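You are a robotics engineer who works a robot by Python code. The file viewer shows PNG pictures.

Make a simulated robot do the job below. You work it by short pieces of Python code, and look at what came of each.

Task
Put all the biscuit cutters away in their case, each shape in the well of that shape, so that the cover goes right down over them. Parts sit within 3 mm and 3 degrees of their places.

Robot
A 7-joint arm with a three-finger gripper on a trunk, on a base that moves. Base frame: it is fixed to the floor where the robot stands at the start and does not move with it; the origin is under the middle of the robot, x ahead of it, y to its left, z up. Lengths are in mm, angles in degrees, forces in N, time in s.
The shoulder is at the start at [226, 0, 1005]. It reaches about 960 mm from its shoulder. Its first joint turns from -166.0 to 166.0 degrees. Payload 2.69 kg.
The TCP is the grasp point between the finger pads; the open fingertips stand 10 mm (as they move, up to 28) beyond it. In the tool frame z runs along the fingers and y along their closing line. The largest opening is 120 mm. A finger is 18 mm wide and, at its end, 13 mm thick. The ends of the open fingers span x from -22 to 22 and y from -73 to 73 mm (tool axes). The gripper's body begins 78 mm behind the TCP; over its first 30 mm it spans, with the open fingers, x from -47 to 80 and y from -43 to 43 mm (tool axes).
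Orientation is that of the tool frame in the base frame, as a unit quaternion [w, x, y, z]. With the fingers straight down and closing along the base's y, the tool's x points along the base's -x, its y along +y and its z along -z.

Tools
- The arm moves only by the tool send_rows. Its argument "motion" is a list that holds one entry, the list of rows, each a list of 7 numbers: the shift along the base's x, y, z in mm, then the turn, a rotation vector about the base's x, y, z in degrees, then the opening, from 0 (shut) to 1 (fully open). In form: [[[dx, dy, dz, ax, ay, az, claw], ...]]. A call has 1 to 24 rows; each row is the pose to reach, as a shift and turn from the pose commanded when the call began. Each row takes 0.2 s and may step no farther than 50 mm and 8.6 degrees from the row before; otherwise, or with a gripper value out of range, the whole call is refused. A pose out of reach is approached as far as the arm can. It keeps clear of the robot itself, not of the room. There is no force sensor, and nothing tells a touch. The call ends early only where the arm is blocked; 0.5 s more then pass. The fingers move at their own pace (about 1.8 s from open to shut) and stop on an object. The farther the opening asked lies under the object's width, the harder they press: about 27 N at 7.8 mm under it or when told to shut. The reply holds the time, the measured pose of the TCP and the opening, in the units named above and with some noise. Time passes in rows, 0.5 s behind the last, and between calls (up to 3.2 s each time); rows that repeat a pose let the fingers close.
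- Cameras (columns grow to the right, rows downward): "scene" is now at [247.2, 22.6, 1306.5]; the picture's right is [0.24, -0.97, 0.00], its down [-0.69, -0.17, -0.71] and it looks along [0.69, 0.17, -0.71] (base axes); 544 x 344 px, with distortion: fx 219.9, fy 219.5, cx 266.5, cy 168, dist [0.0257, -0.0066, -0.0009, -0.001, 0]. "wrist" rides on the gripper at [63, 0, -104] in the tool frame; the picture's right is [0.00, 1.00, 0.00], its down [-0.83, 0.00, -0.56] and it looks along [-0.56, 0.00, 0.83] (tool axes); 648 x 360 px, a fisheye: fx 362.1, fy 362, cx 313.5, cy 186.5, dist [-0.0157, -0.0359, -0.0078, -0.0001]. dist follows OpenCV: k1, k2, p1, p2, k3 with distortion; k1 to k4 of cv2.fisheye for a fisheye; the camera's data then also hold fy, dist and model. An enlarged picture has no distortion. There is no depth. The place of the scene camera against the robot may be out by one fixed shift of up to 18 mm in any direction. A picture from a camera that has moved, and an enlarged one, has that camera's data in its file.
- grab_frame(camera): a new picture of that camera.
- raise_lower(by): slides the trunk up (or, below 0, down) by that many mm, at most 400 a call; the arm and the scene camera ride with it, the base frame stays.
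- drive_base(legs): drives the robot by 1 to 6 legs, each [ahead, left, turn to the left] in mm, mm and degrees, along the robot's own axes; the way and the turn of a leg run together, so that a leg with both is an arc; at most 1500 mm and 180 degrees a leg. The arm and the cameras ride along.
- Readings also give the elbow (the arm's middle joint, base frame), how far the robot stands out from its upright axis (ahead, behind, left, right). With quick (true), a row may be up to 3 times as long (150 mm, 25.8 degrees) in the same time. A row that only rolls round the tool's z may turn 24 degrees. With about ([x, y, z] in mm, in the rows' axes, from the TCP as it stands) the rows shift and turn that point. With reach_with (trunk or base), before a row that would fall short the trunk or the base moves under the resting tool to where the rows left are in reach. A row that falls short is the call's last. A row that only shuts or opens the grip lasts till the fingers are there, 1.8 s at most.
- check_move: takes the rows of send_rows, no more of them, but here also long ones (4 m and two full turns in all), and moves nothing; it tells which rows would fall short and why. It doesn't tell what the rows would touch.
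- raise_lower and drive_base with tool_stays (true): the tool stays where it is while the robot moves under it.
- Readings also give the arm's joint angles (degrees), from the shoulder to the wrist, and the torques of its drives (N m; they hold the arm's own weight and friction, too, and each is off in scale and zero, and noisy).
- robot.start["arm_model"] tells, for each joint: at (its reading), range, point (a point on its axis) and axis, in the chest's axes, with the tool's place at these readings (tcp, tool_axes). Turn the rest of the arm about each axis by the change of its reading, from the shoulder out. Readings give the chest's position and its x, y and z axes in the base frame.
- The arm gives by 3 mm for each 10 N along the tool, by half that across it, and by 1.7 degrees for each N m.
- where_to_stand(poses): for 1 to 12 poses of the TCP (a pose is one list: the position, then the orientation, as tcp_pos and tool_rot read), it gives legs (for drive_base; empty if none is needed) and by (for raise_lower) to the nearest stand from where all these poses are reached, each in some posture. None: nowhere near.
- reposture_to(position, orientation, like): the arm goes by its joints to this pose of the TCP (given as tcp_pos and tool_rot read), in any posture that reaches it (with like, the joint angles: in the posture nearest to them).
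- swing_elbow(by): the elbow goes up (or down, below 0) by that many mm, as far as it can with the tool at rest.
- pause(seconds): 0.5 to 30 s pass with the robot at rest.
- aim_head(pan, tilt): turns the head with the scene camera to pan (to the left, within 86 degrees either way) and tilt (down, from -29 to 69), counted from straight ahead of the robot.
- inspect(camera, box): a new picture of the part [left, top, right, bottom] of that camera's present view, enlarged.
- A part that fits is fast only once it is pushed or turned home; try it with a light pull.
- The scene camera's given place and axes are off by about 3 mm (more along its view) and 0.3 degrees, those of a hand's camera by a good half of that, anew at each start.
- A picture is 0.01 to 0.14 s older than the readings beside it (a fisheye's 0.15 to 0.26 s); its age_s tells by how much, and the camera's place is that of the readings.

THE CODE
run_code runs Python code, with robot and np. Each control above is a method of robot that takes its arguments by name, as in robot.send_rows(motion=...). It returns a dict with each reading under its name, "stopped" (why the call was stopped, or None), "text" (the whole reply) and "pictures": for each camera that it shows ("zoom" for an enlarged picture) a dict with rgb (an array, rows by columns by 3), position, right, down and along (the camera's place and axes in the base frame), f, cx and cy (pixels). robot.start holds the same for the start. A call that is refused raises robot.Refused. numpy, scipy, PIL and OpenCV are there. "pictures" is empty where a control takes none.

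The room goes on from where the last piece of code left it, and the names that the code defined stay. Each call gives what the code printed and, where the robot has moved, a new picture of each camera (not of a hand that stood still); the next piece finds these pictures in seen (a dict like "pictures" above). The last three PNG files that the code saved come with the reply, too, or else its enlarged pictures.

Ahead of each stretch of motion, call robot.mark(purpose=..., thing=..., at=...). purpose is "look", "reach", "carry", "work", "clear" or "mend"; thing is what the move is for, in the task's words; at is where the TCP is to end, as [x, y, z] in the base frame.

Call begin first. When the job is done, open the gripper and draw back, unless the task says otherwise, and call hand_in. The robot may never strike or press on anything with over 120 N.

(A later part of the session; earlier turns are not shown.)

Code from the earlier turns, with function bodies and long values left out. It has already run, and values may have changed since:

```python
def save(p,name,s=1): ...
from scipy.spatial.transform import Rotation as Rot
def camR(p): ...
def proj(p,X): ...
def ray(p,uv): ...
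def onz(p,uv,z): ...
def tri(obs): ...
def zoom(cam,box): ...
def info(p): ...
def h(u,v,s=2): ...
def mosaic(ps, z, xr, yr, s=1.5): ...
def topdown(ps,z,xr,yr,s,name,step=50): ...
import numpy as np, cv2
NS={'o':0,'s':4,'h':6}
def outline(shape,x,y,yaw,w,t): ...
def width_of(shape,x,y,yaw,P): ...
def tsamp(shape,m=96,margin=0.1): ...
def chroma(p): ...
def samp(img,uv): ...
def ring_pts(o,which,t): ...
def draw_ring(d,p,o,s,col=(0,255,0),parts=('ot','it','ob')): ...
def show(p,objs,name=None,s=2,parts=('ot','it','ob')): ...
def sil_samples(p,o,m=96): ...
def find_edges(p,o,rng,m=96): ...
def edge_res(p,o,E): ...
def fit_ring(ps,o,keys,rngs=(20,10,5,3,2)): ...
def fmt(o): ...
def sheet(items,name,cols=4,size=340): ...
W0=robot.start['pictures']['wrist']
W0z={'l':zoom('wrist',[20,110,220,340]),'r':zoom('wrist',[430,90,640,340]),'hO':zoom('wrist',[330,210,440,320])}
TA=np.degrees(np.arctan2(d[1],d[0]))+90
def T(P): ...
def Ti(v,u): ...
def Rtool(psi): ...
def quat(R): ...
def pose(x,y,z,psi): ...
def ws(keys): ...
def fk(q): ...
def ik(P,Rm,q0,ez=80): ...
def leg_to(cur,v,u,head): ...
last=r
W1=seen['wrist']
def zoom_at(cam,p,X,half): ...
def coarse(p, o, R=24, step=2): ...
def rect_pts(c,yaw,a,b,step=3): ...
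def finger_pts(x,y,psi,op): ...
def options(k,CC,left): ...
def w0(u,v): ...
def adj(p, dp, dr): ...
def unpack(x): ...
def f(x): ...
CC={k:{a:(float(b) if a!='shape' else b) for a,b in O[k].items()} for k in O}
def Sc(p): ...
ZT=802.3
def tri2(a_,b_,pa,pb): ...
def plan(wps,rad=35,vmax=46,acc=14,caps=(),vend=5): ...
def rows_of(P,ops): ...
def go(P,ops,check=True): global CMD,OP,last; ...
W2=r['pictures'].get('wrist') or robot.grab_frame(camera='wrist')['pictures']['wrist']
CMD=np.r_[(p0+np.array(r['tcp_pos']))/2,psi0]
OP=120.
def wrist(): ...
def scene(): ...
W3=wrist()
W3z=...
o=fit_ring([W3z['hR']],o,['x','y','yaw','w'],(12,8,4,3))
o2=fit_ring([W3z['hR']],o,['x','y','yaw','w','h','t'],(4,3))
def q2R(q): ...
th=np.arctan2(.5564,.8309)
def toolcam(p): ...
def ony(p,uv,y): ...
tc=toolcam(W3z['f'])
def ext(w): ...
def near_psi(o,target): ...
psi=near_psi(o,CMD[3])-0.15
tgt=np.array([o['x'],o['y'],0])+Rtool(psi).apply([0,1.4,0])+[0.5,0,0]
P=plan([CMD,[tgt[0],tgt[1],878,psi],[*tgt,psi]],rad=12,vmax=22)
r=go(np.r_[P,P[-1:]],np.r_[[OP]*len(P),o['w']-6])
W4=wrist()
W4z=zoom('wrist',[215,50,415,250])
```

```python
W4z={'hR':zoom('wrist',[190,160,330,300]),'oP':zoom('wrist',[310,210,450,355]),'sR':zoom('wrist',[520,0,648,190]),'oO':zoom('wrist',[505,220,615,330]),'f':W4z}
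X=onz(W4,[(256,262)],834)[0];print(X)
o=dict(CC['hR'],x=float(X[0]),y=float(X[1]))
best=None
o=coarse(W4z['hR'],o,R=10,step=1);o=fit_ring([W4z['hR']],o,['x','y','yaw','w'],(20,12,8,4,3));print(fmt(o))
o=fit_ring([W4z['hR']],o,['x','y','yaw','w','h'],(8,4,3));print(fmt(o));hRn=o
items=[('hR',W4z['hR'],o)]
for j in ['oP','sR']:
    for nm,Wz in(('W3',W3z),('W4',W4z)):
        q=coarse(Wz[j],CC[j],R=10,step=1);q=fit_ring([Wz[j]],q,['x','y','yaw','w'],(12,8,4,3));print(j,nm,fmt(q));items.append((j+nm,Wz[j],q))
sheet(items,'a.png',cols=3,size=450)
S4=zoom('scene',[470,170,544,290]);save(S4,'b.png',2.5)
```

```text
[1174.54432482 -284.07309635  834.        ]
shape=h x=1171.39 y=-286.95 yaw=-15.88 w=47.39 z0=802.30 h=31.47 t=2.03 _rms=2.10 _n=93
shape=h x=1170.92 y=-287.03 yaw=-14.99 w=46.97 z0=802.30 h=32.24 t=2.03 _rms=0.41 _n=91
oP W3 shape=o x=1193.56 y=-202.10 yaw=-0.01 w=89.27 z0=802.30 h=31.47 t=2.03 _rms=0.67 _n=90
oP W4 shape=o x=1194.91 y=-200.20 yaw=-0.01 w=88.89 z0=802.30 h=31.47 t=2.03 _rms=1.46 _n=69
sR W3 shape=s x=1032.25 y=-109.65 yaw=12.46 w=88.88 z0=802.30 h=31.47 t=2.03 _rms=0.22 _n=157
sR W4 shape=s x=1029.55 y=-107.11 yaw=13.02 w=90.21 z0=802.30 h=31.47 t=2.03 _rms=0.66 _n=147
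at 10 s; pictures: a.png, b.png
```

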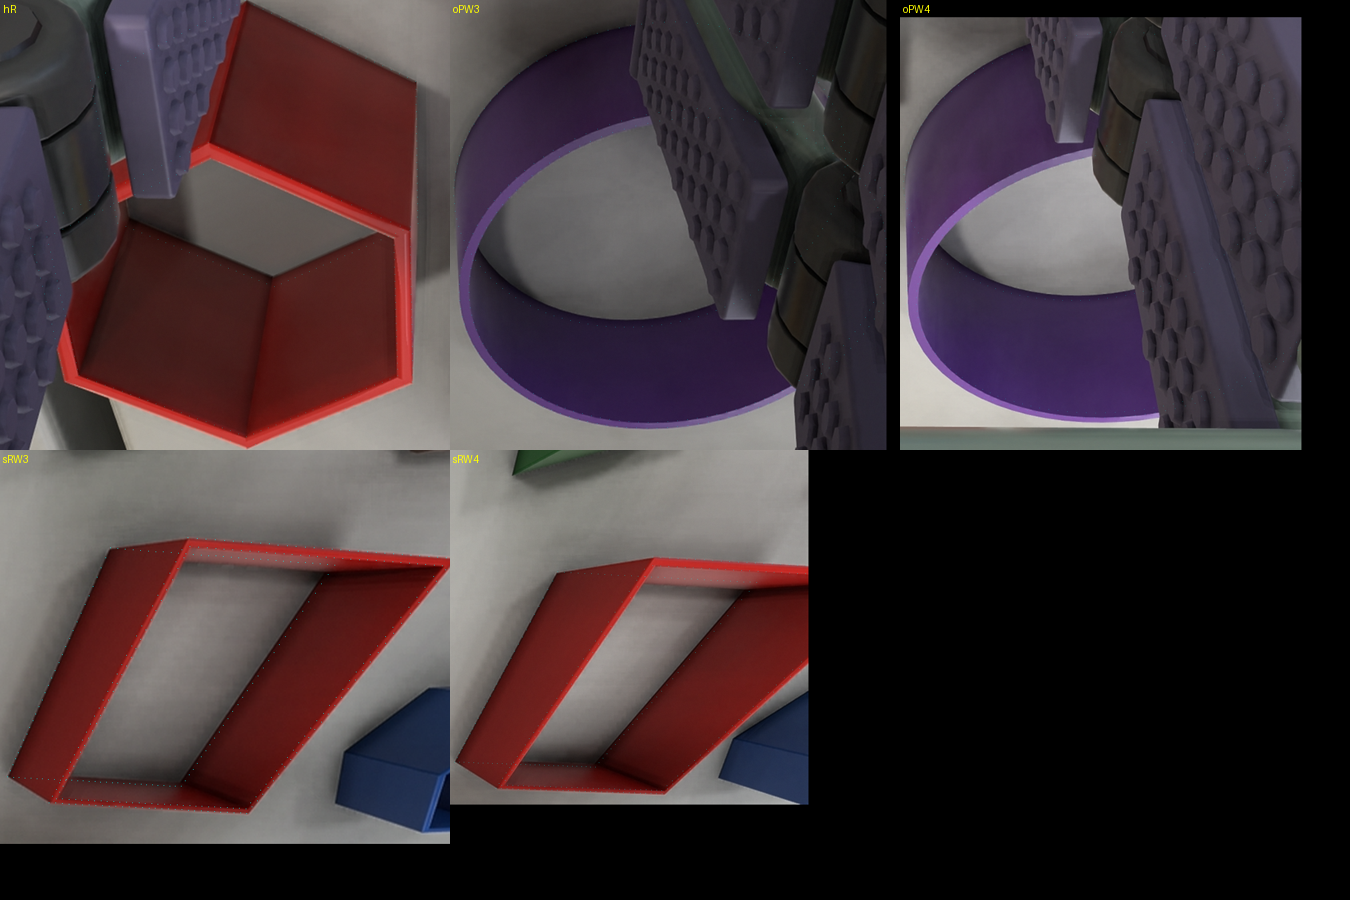

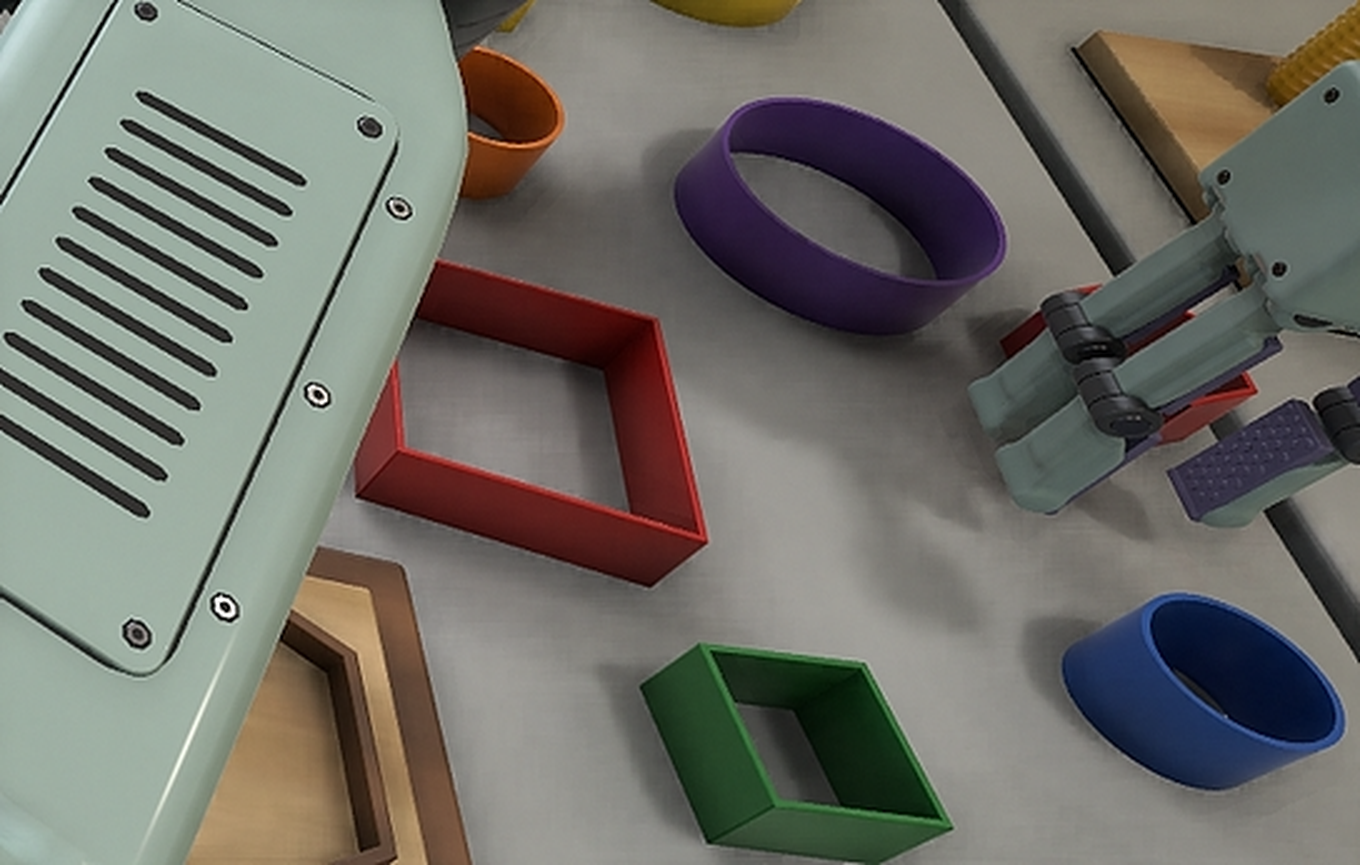

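```python
print('board',onz(W3,[(175,232),(226,340),(100,230)],822).round(0),'gold',onz(W3,[(130,128),(88,190)],820).round(0))
CC['hR']=dict(hRn,w=46.4,h=31.5);o=CC['hR']
psi=near_psi(o,TA+55)
robot.mark(purpose='mend',thing='red hexagonal biscuit cutter',at=[o['x'],o['y'],838.])
P=plan([CMD,[CMD[0],CMD[1],890,CMD[3]],[o['x']-1,o['y'],885,psi]],rad=[(16,80)])
r=go(P,np.r_[OP,[64]*(len(P)-1)])
W5=wrist();print(W5['position']-CMD[:3],r['tool_rot'])
def zoom_ring(cam,p,o,mg=8,zs=None):
    t=np.linspace(0,.999,48);uv=np.r_[proj(p,ring_pts(o,'ot',t)[0]),proj(p,ring_pts(o,'ob',t)[0])]
    a_=np.maximum(uv.min(0)-mg,0);b_=np.minimum(uv.max(0)+mg,p['rgb'].shape[1::-1]);return zoom(cam,[*a_,*b_])
W5z=zoom_ring('wrist',W5,o,14)
o=coarse(W5z,o,R=6,step=1);o=fit_ring([W5z],o,['x','y','yaw','w'],(12,8,4,3));print(fmt(o));show(W5z,[o],'a.png',1.5)
```

```text
board [[1230. -348.  822.]
 [1357. -298.  822.]
 [1249. -410.  822.]] gold [[1158. -382.  820.]
 [1215. -418.  820.]]
t 12.5 n 11 cmd [1169.9 -287.   885.    75. ] tcp-cmd [ 0.8 -0.1 -0.9] w 64.4 q [27.9, 103.5, 99.0, 41.4, 74.6, 94.5, 56.7] elbow z 1085.9 trunk 31.0
[-15.6159557  -61.57093681 103.3       ] [0.002, -0.609, 0.793, 0.003]
shape=h x=1173.61 y=-287.21 yaw=-14.02 w=46.54 z0=802.30 h=31.50 t=2.03 _rms=0.24 _n=151
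at 12 s; pictures: scene, wrist, a.png
```

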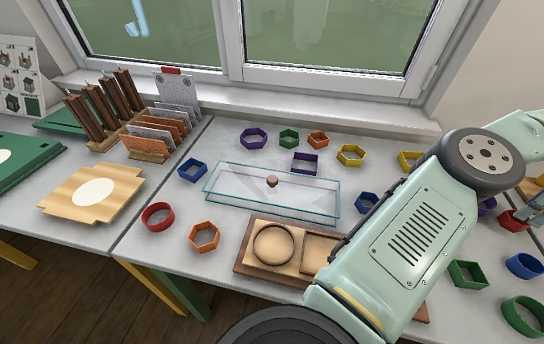

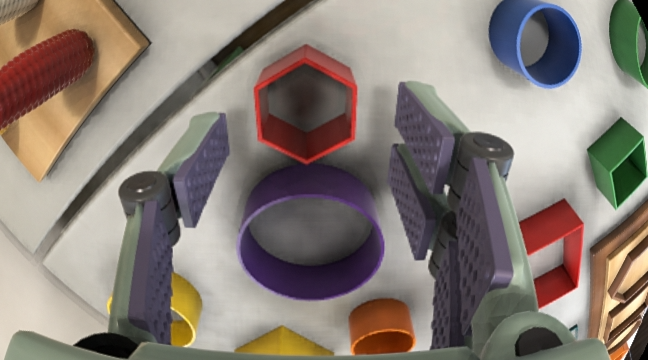

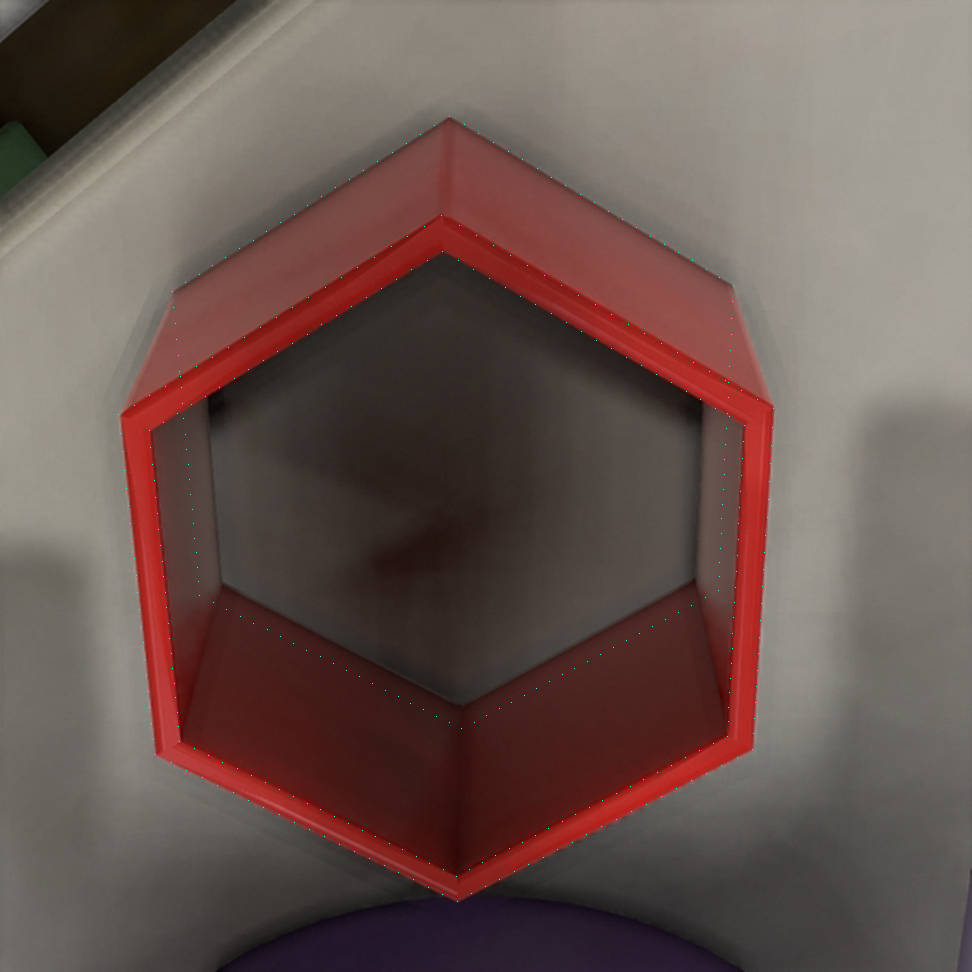

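```python
tc=toolcam(W4z['f'])
print(ony(tc,[h(295,437),h(316,688)],-20.15).round(1),ony(tc,[h(964,237),h(940,510),h(927,632),h(909,860)],20.15).round(1))
MR=np.array([[0.0055,1.0,0.0001],[-0.831,0.0046,-0.5562],[-0.5562,0.003,0.831]]);U_,_,V_=np.linalg.svd(MR);MR=U_@V_
MP=np.array([63.,0,-104.])
def Wc(p,cmd=None):
    # wrist picture with its place tied to the commanded TCP, axes from the reading
    cmd=CMD if cmd is None else cmd
    R=camR(p);U_,_,V_=np.linalg.svd(R);R=U_@V_;Rt=R.T@MR
    q=dict(p);q['position']=np.array(cmd[:3])+Rt@MP;q['right'],q['down'],q['along']=R;q['Rt']=Rt;q['cmd']=np.array(cmd);q['given']=np.array(p['position']);return q
p=Wc(W5z);o=fit_ring([p],o,['x','y','yaw','w'],(12,8,4,3));print(fmt(o));CC['hR']=o
psi=near_psi(o,CMD[3])-0.3
tgt=np.array([o['x'],o['y'],0])+Rtool(psi).apply([-1.5,1.3,0]);tgt[2]=838.5
P=plan([CMD,[tgt[0],tgt[1],874,psi],[*tgt,psi]],rad=8,vmax=16)
r=go(P,OP)
W6=wrist();print(W6['position']-Wc(W6)['position'],r['tool_rot'],r['joint torques'])
W6z=Wc(zoom('wrist',[205,60,425,270]));o6=fit_ring([W6z],o,['x','y','yaw','w'],(12,8,4,3));print(fmt(o6));show(W6z,[o6],'a.png',2)
save(zoom('scene',[470,185,544,245]),'b.png',2.5)
```

```text
[[ 14.7 -20.2  16.3]
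 [ -1.5 -20.2  15.5]] [[ 22.5  20.2  29.6]
 [  4.1  20.2  30.1]
 [ -5.6  20.2  31.4]
 [-24.3  20.2  30.9]]
shape=h x=1173.11 y=-286.84 yaw=-14.02 w=46.66 z0=802.30 h=31.50 t=2.03 _rms=0.25 _n=151
t 13.6 n 4 cmd [1172.2 -285.1  838.5   75.7] tcp-cmd [-0.2  0.5  0.1] w 64.4 q [25.9, 100.4, 99.9, 45.5, 75.9, 90.1, 54.6] elbow z 1062.6 trunk 31.0
[-0.27369346  0.96794918 -0.00601161] [0.003, -0.612, 0.791, -0.002] [1.84, 26.3, -6.87, -2.96, -0.05, 0.15, -0.06]
shape=h x=1171.23 y=-288.60 yaw=-15.29 w=45.97 z0=802.30 h=31.50 t=2.03 _rms=0.26 _n=147
at 14 s; pictures: scene, wrist, a.png, b.png
```

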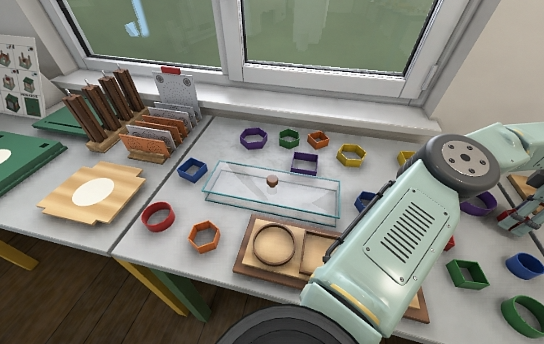

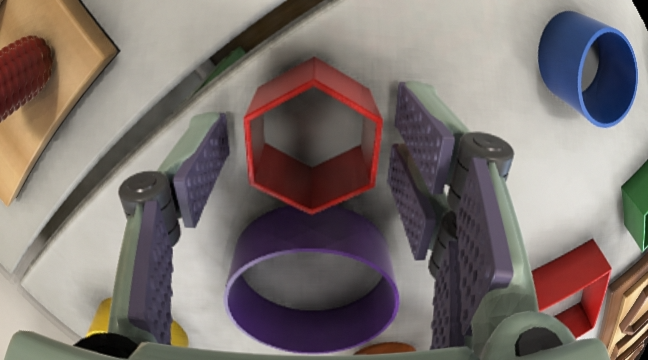

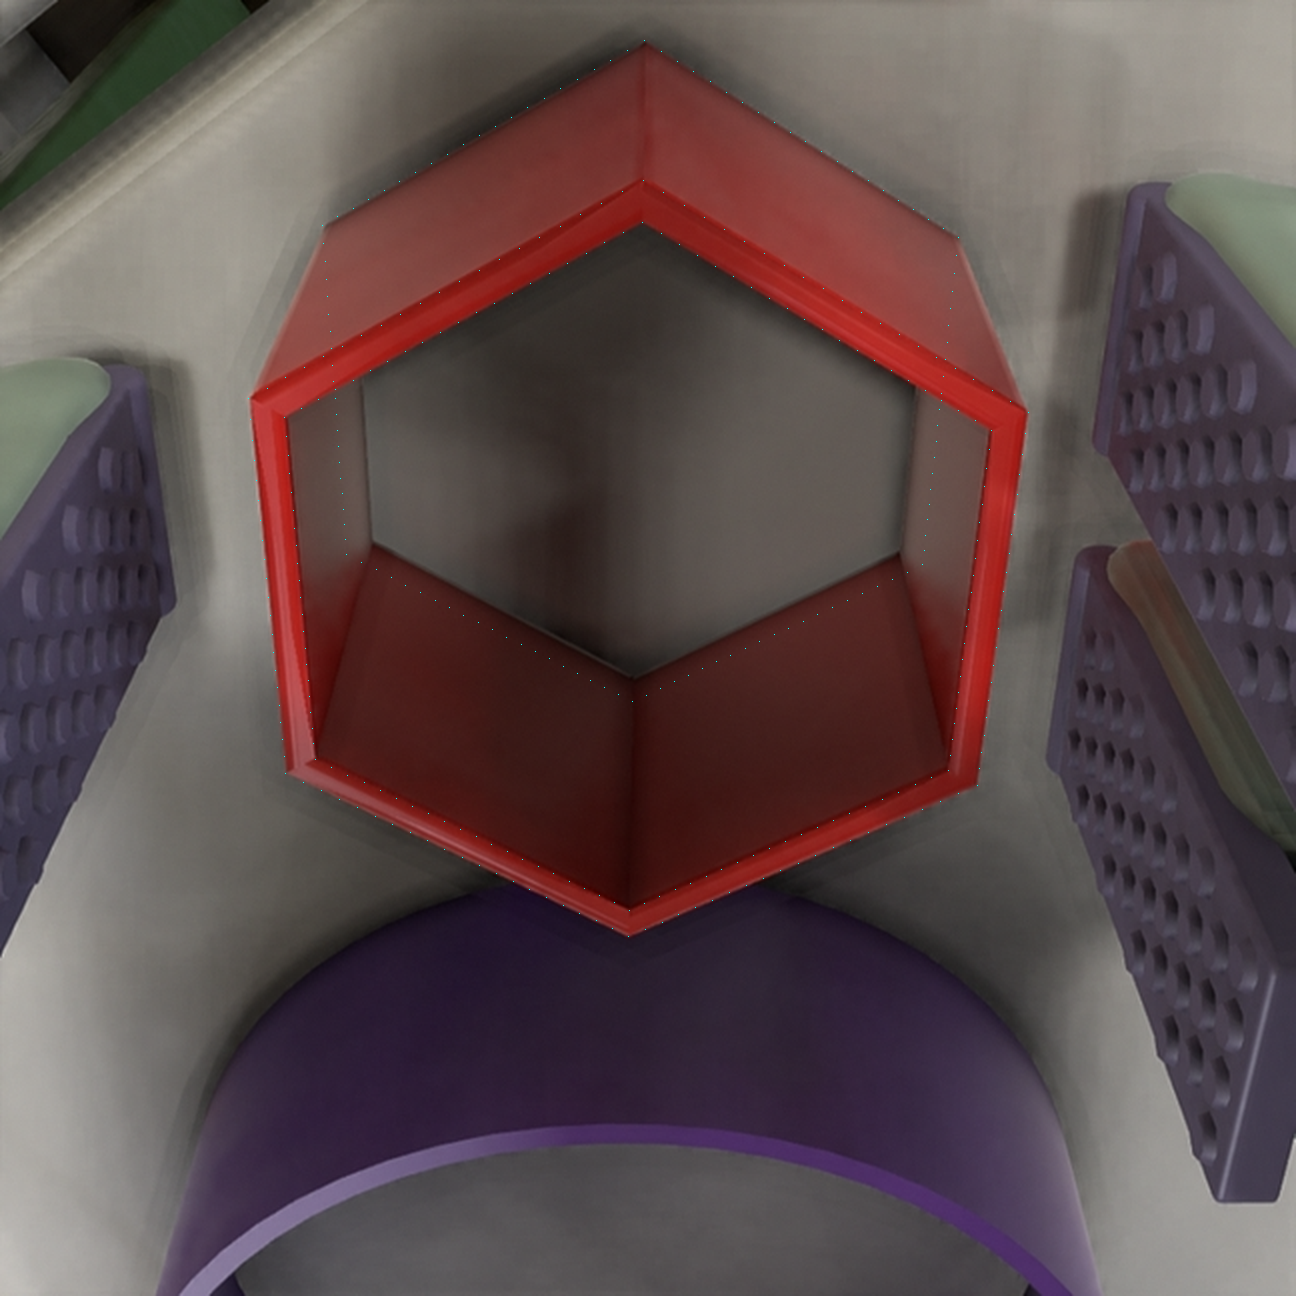

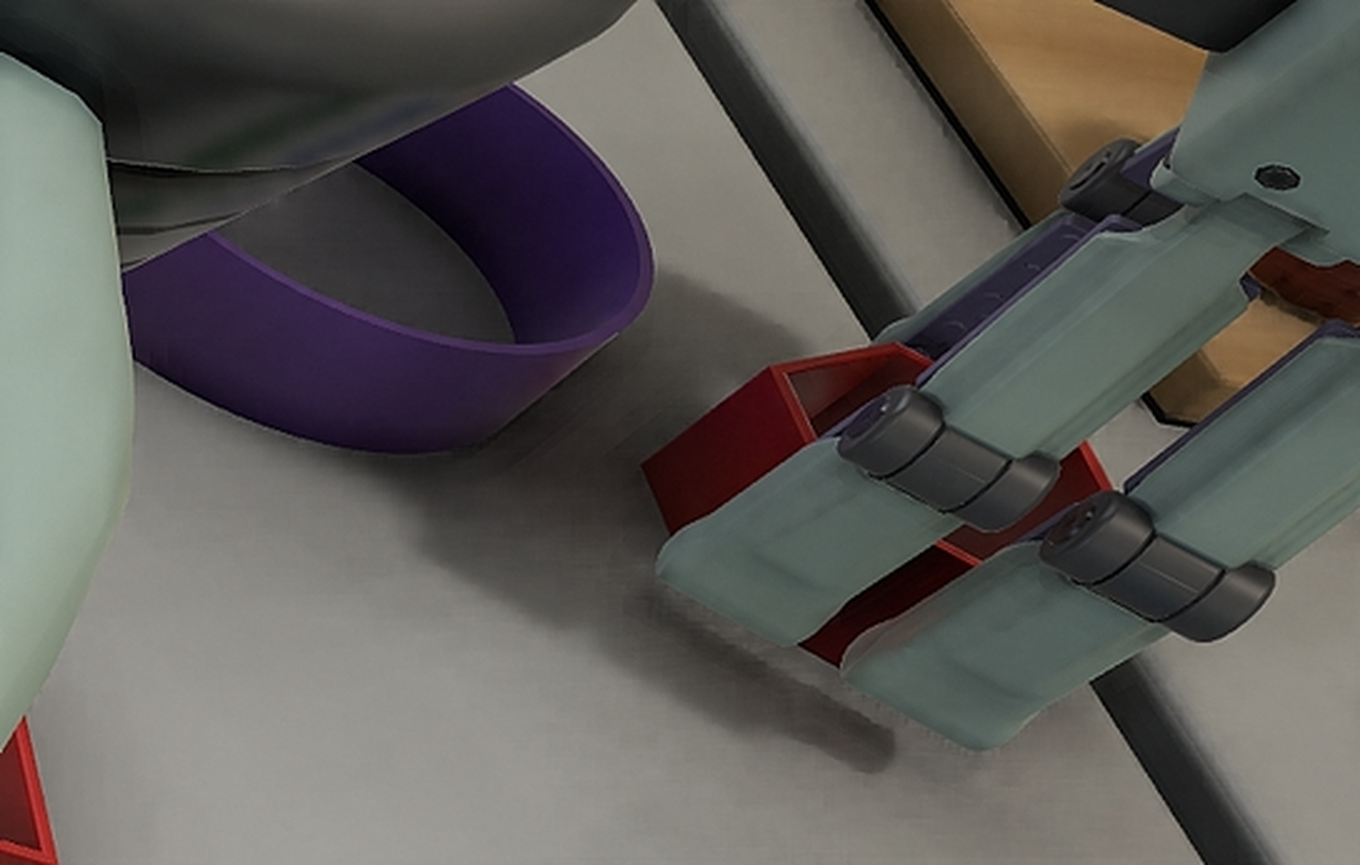

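```python
def meas(o,box=[205,60,425,270]):
    z_=zoom('wrist',box);p=Wc(z_);q=fit_ring([p],o,['x','y','yaw','w'],(12,8,4,3));print(fmt(q),(p['given']-p['position']).round(1),z_['right'],z_['along'],z_['age_s']);return q,p
q,p=meas(o6)
r=robot.pause(seconds=0.5);print(r['time'],np.array(r['tcp_pos'])-CMD[:3],r['tool_rot'],r['joint angles'])
q,p=meas(o6)
```

```text
shape=h x=1171.24 y=-288.60 yaw=-15.31 w=45.96 z0=802.30 h=31.50 t=2.03 _rms=0.25 _n=146 [-0.3  1.  -0. ] [-0.9691  0.2465 -0.0045] [ 0.141   0.5393 -0.8302] 0.191
14.1 [-0.21941242  0.565013    0.4       ] [0.003, -0.612, 0.791, -0.002] [25.8, 100.4, 99.9, 45.5, 75.9, 90.1, 54.6]
shape=h x=1171.35 y=-287.93 yaw=-15.21 w=46.54 z0=802.30 h=31.50 t=2.03 _rms=0.25 _n=147 [-0.4  1.   0.4] [-0.9691  0.2466 -0.0045] [ 0.141   0.539  -0.8304] 0.199
at 14 s; pictures: scene, wrist, 153_zoom.png, 155_zoom.png
```

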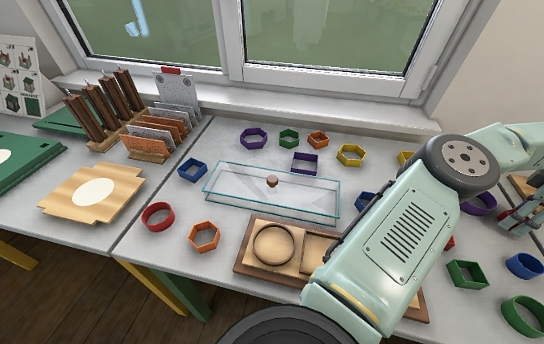

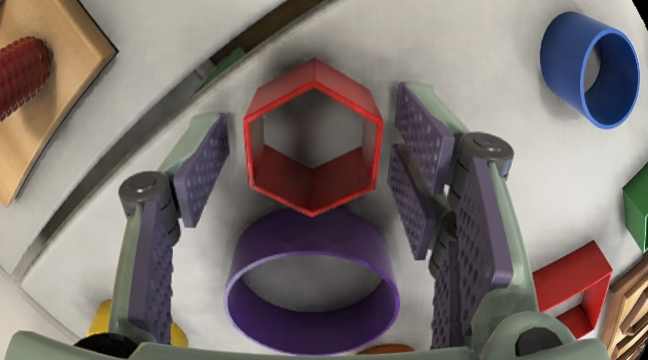

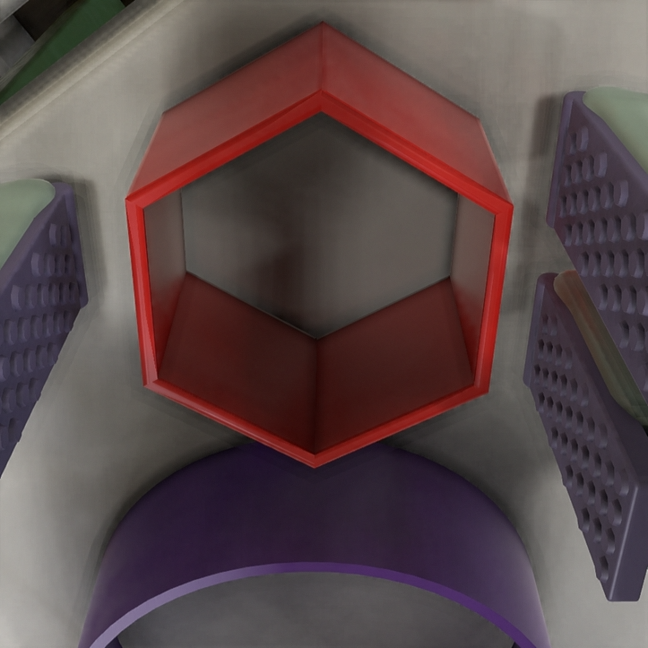

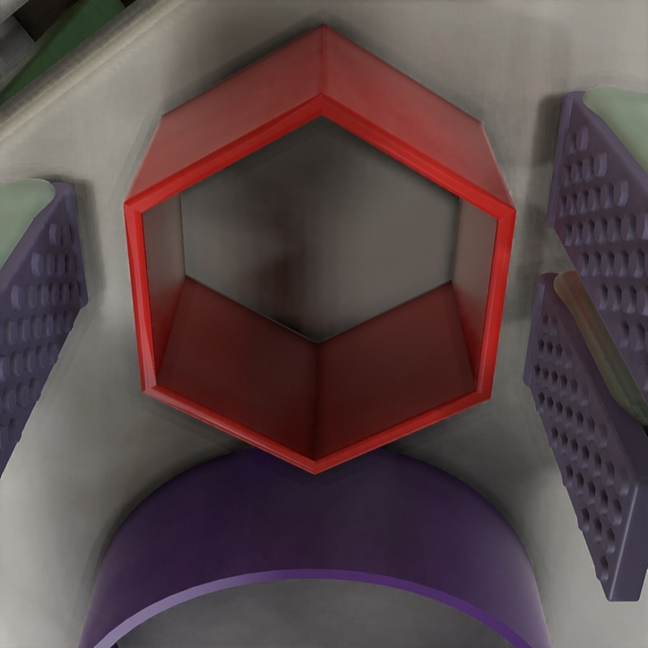

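```python
r=go([CMD]*3,[52,47,42.5])
W7=zoom('wrist',[205,60,425,270]);o7=fit_ring([W7],q,['x','y','yaw','w'],(12,8,4,3));print(fmt(o7),W7['position']-Wc(W7)['position'],r['joint torques']);show(W7,[o7],'a.png',2)
```

```text
t 15.7 n 3 cmd [1172.2 -285.1  838.5   75.7] tcp-cmd [ 0.3 -0.4  1.3] w 50.9 q [26.1, 100.4, 100.0, 45.0, 75.9, 90.4, 54.8] elbow z 1063.6 trunk 31.0
shape=h x=1171.39 y=-287.22 yaw=-14.85 w=46.81 z0=802.30 h=31.50 t=2.03 _rms=0.29 _n=148 [0.05286897 0.42725006 0.87317787] [2.26, 26.65, -6.63, -3.22, -0.02, 0.27, -0.13]
at 16 s; pictures: scene, wrist, a.png
```

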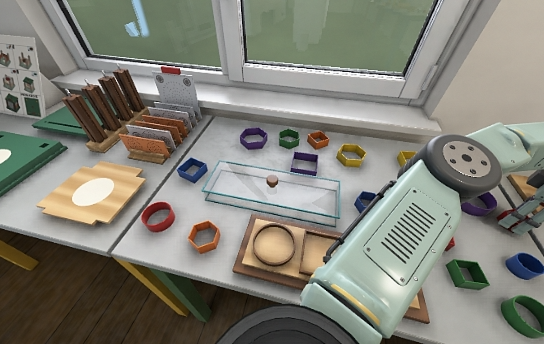

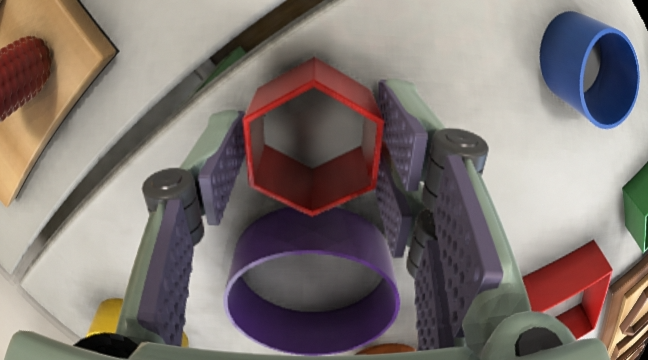

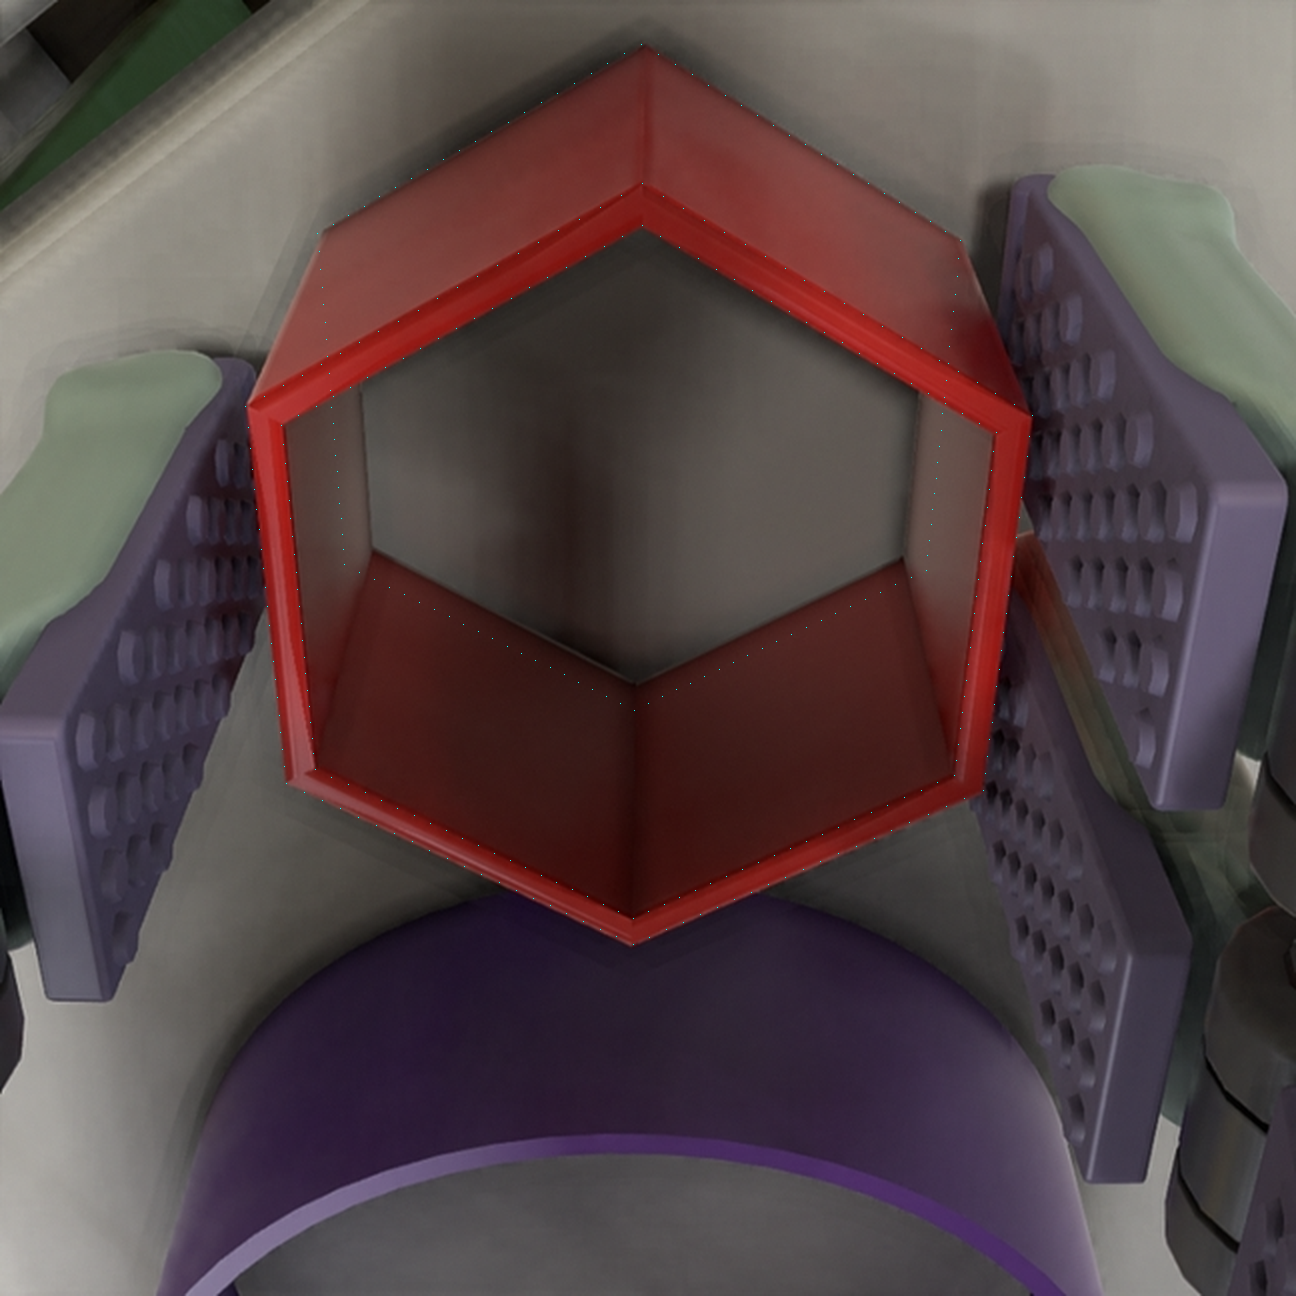

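```python
r=robot.pause(seconds=0.5);print(r['text'])
W8=zoom('wrist',[205,60,425,270]);o8=fit_ring([W8],o7,['x','y','yaw','w'],(12,8,4,3));print(fmt(o8),W8['position']-Wc(W8)['position'])
save(zoom('wrist',[195,95,295,235]),'a.png',1.5);save(zoom('wrist',[340,70,440,230]),'b.png',1.5);save(zoom('scene',[484,195,544,240]),'c.png',2.5)
```

```text
time: 16.2
tcp_pos: [1172.4, -285.5, 839.8]
tool_rot: [0.002, -0.612, 0.791, 0.001]
gripper_width: 50.9
joint angles: [26.1, 100.4, 100.0, 45.0, 75.9, 90.4, 54.8]
joint torques: [2.45, 26.7, -7.38, -3.15, -0.03, 0.2, -0.07]
elbow: [915.1, -31.7, 1063.6]
trunk travel left (down, up): [-582.0, 31.0]
robot x, y, heading: [350.5, -42.8, 20.7]
stands out: [733.0, 306.0, 306.0, 593.0]
chest position: [469.3, 2.3, 1003.9]
chest axes: [[0.9363, 0.3513, 0.0], [-0.3513, 0.9363, 0.0], [0.0, 0.0, 1.0]]
head pan, tilt: [13.9, 45.1]
shape=h x=1171.36 y=-287.21 yaw=-14.89 w=46.83 z0=802.30 h=31.50 t=2.03 _rms=0.26 _n=145 [0.00154111 0.4382877  0.88714412]
at 16 s; pictures: scene, wrist, a.png, b.png, c.png
```

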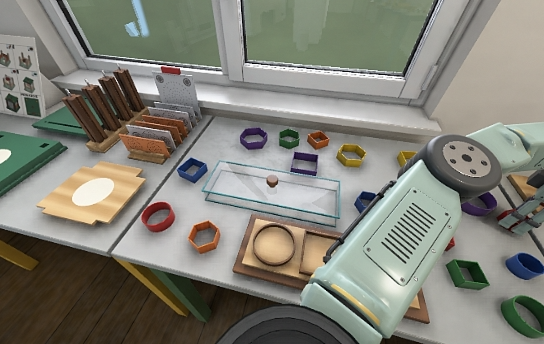

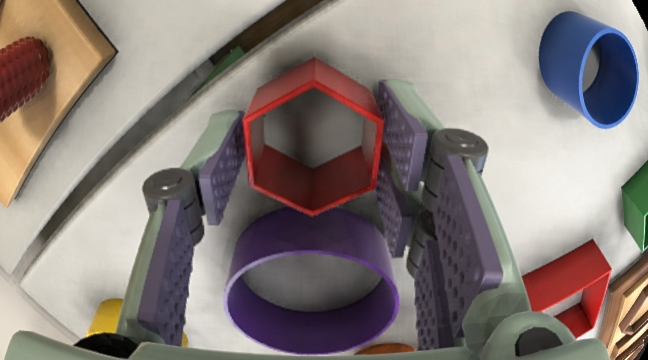

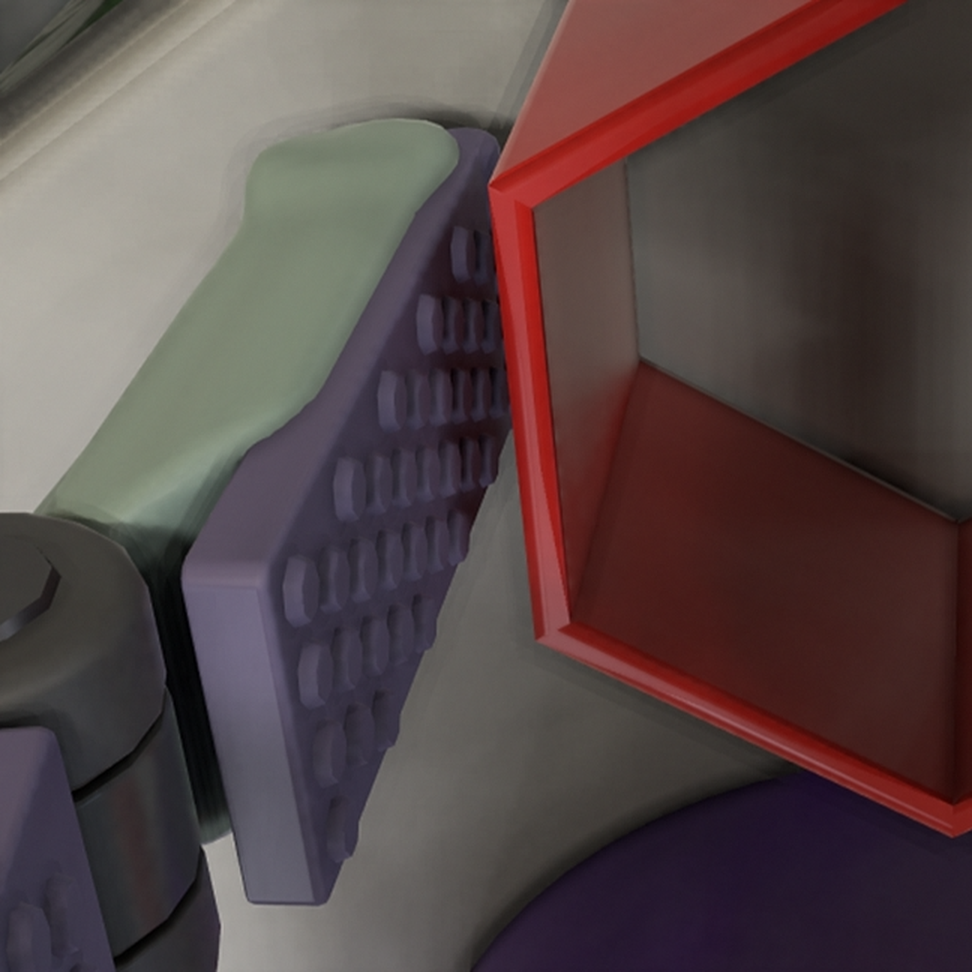

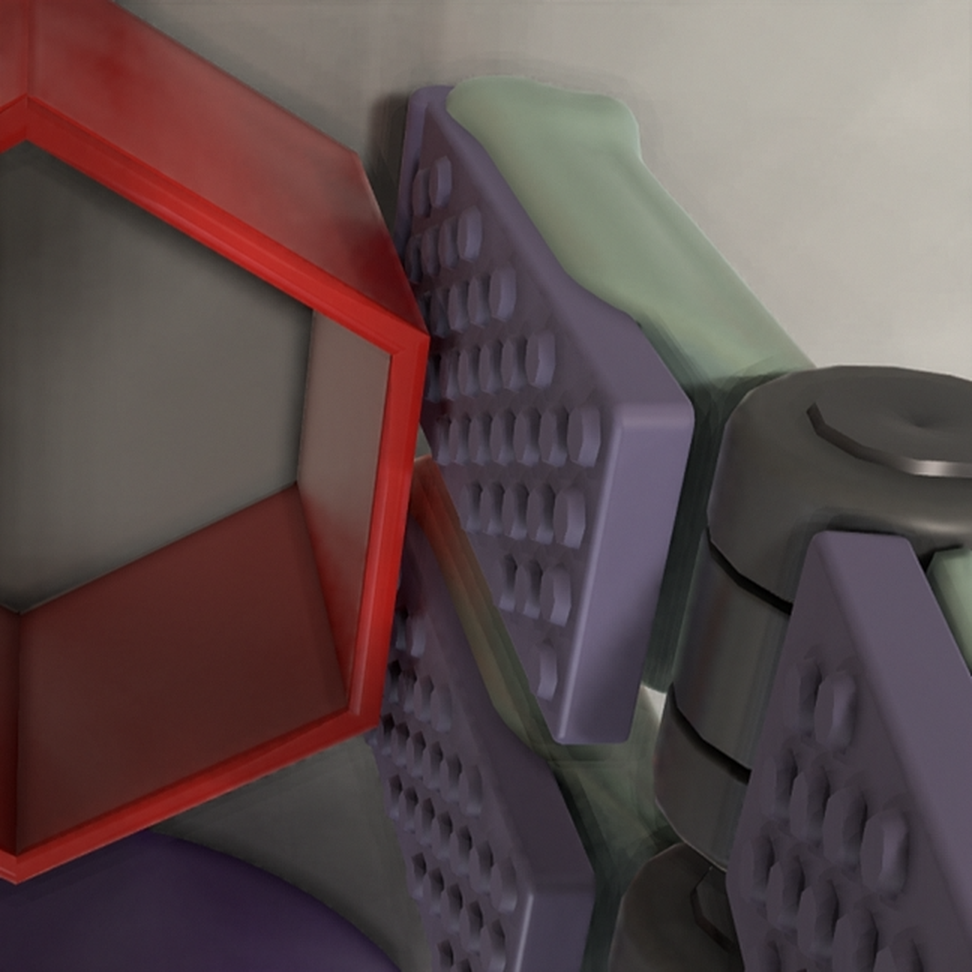

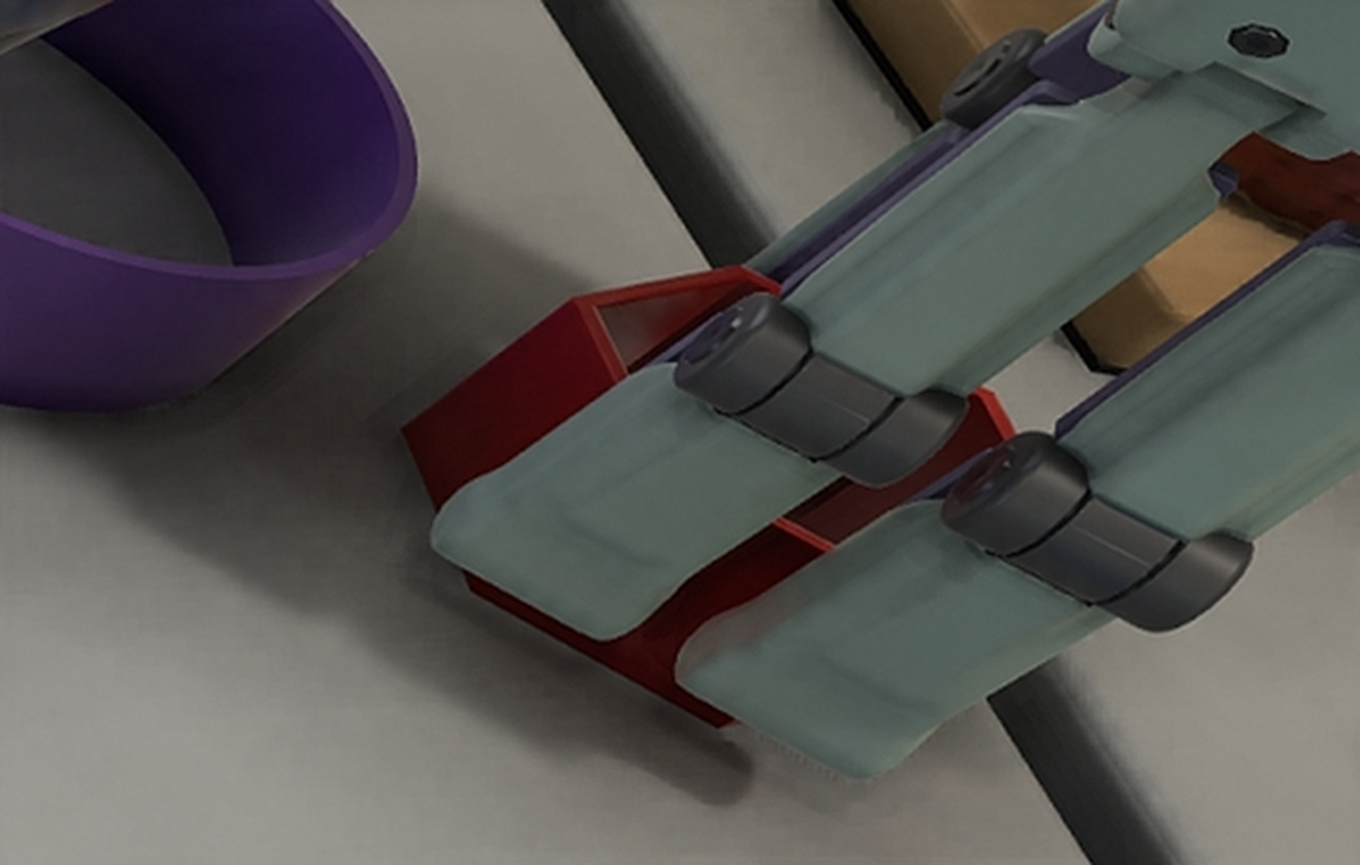

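```python
feat={'Ltip':(-1,[(W0z['l'],h(733,157,1.5),119.9),(W3z['f'],h(308,433),61.3),(W4z['f'],h(295,437),40.3),(W7,h(252,366),50.9),(W6z,h(142,373),64.4)]),
'Ltop':(-1,[(W0z['l'],h(478,403,1.5),119.9),(W3z['f'],h(160,676),61.3),(W4z['f'],h(118,828),40.3),(W7,h(58,733),50.9)]),
'Ltopfar':(-1,[(W0z['l'],h(556,533,1.5),119.9),(W3z['f'],h(201,848),61.3),(W4z['f'],h(162,1128),40.3),(W7,h(110,998),50.9)]),
'Rtip':(1,[(W0z['r'],h(140,177,1.5),119.9),(W3z['f'],h(921,315),61.3),(W4z['f'],h(964,237),40.3),(W7,h(1012,183),50.9),(W6z,h(1128,192),64.4)]),
'Rtop':(1,[(W0z['r'],h(342,337,1.5),119.9),(W3z['f'],h(1083,523),61.3),(W4z['f'],h(1143,572),40.3),(W7,h(1215,488),50.9)]),
'Rtopfar':(1,[(W0z['r'],h(277,452,1.5),119.9),(W3z['f'],h(1036,722),61.3),(W4z['f'],h(1097,915),40.3),(W7,h(1160,808),50.9)])}
for nm,(sg,L) in feat.items():
    D=np.array([ray(toolcam(p),uv)[0] for p,uv,op in L]);ops=np.array([l[2] for l in L])
    A=np.c_[D[:,1]/D[:,0],-sg*np.ones(len(L))];s_,*_=np.linalg.lstsq(A,sg*ops/2,rcond=None)
    print(nm,'x',round(63+s_[0],1),'delta',round(s_[1],2),'z',(-104+s_[0]*D[:,2]/D[:,0]).round(1),'res',(A@s_-sg*ops/2).round(2))
def in_tool(p,o):
    q=Wc(p);Rt=q['Rt'];tp=np.array(p['position'])-Rt@MP
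    return ((np.array([o['x'],o['y'],o['z0']])-tp)@Rt).round(2),tp.round(2)
print(in_tool(W8,o8))
```

```text
Ltip x 12.9 delta 0.72 z [ 4.2 19.8 21.  20.9 19.6] res [ 0.04 -0.16 -0.06  0.27 -0.09]
Ltop x 11.3 delta 3.25 z [-41.2 -23.6 -21.4 -22.5] res [ 0.02 -0.18 -0.05  0.2 ]
Ltopfar x -4.3 delta 2.72 z [-41.2 -24.9 -23.7 -24. ] res [ 0.01 -0.13 -0.09  0.22]
Rtip x 25.3 delta -1.59 z [ 2.6 18.7 20.3 20.3 18.5] res [ 0.02  0.13  0.19 -0.27 -0.07]
Rtop x 22.9 delta 1.81 z [-40.2 -21.7 -19.3 -19.3] res [-0.14  0.55 -0.3  -0.11]
Rtopfar x 7.1 delta 0.93 z [-40.7 -23.6 -22.3 -22.9] res [-0.08  0.44 -0.05 -0.3 ]
(array([ 2.83,  0.21, 37.08]), array([1172.22, -284.63,  839.39]))
at 16 s; pictures: none, as the robot has not moved
```

```python
WL={'o':dict(shape='o',x=772.7,y=177.1,yaw=0.),'s':dict(shape='s',x=809.2,y=70.7,yaw=TA),'h':dict(shape='h',x=854.4,y=-41.3,yaw=TA+30)}
robot.mark(purpose='carry',thing='red hexagonal biscuit cutter',at=[854.,-41.,860.])
P=plan([CMD,[CMD[0],CMD[1],880,CMD[3]]],vmax=20)
r=go(np.r_[P,P[-1:]],OP)
W9=zoom('wrist',[205,60,425,270]);o9=fit_ring([W9],dict(o8,z0=o8['z0']+41),['x','y','yaw','z0'],(20,12,8,4,3));print(fmt(o9),in_tool(W9,o9));show(W9,[o9],'a.png',1.5)
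```

```text
t 17.2 n 4 cmd [1172.2 -285.1  880.    75.7] tcp-cmd [ 0.2 -0.4  0.4] w 50.9 q [27.4, 103.1, 98.8, 41.9, 74.9, 94.0, 56.3] elbow z 1080.8 trunk 31.0
shape=h x=1171.83 y=-286.90 yaw=-14.97 w=46.83 z0=844.28 h=31.50 t=2.03 _rms=0.27 _n=149 (array([ 2.78,  0.28, 37.17]), array([1172.69, -284.35,  881.46]))
at 17 s; pictures: scene, wrist, a.png
```

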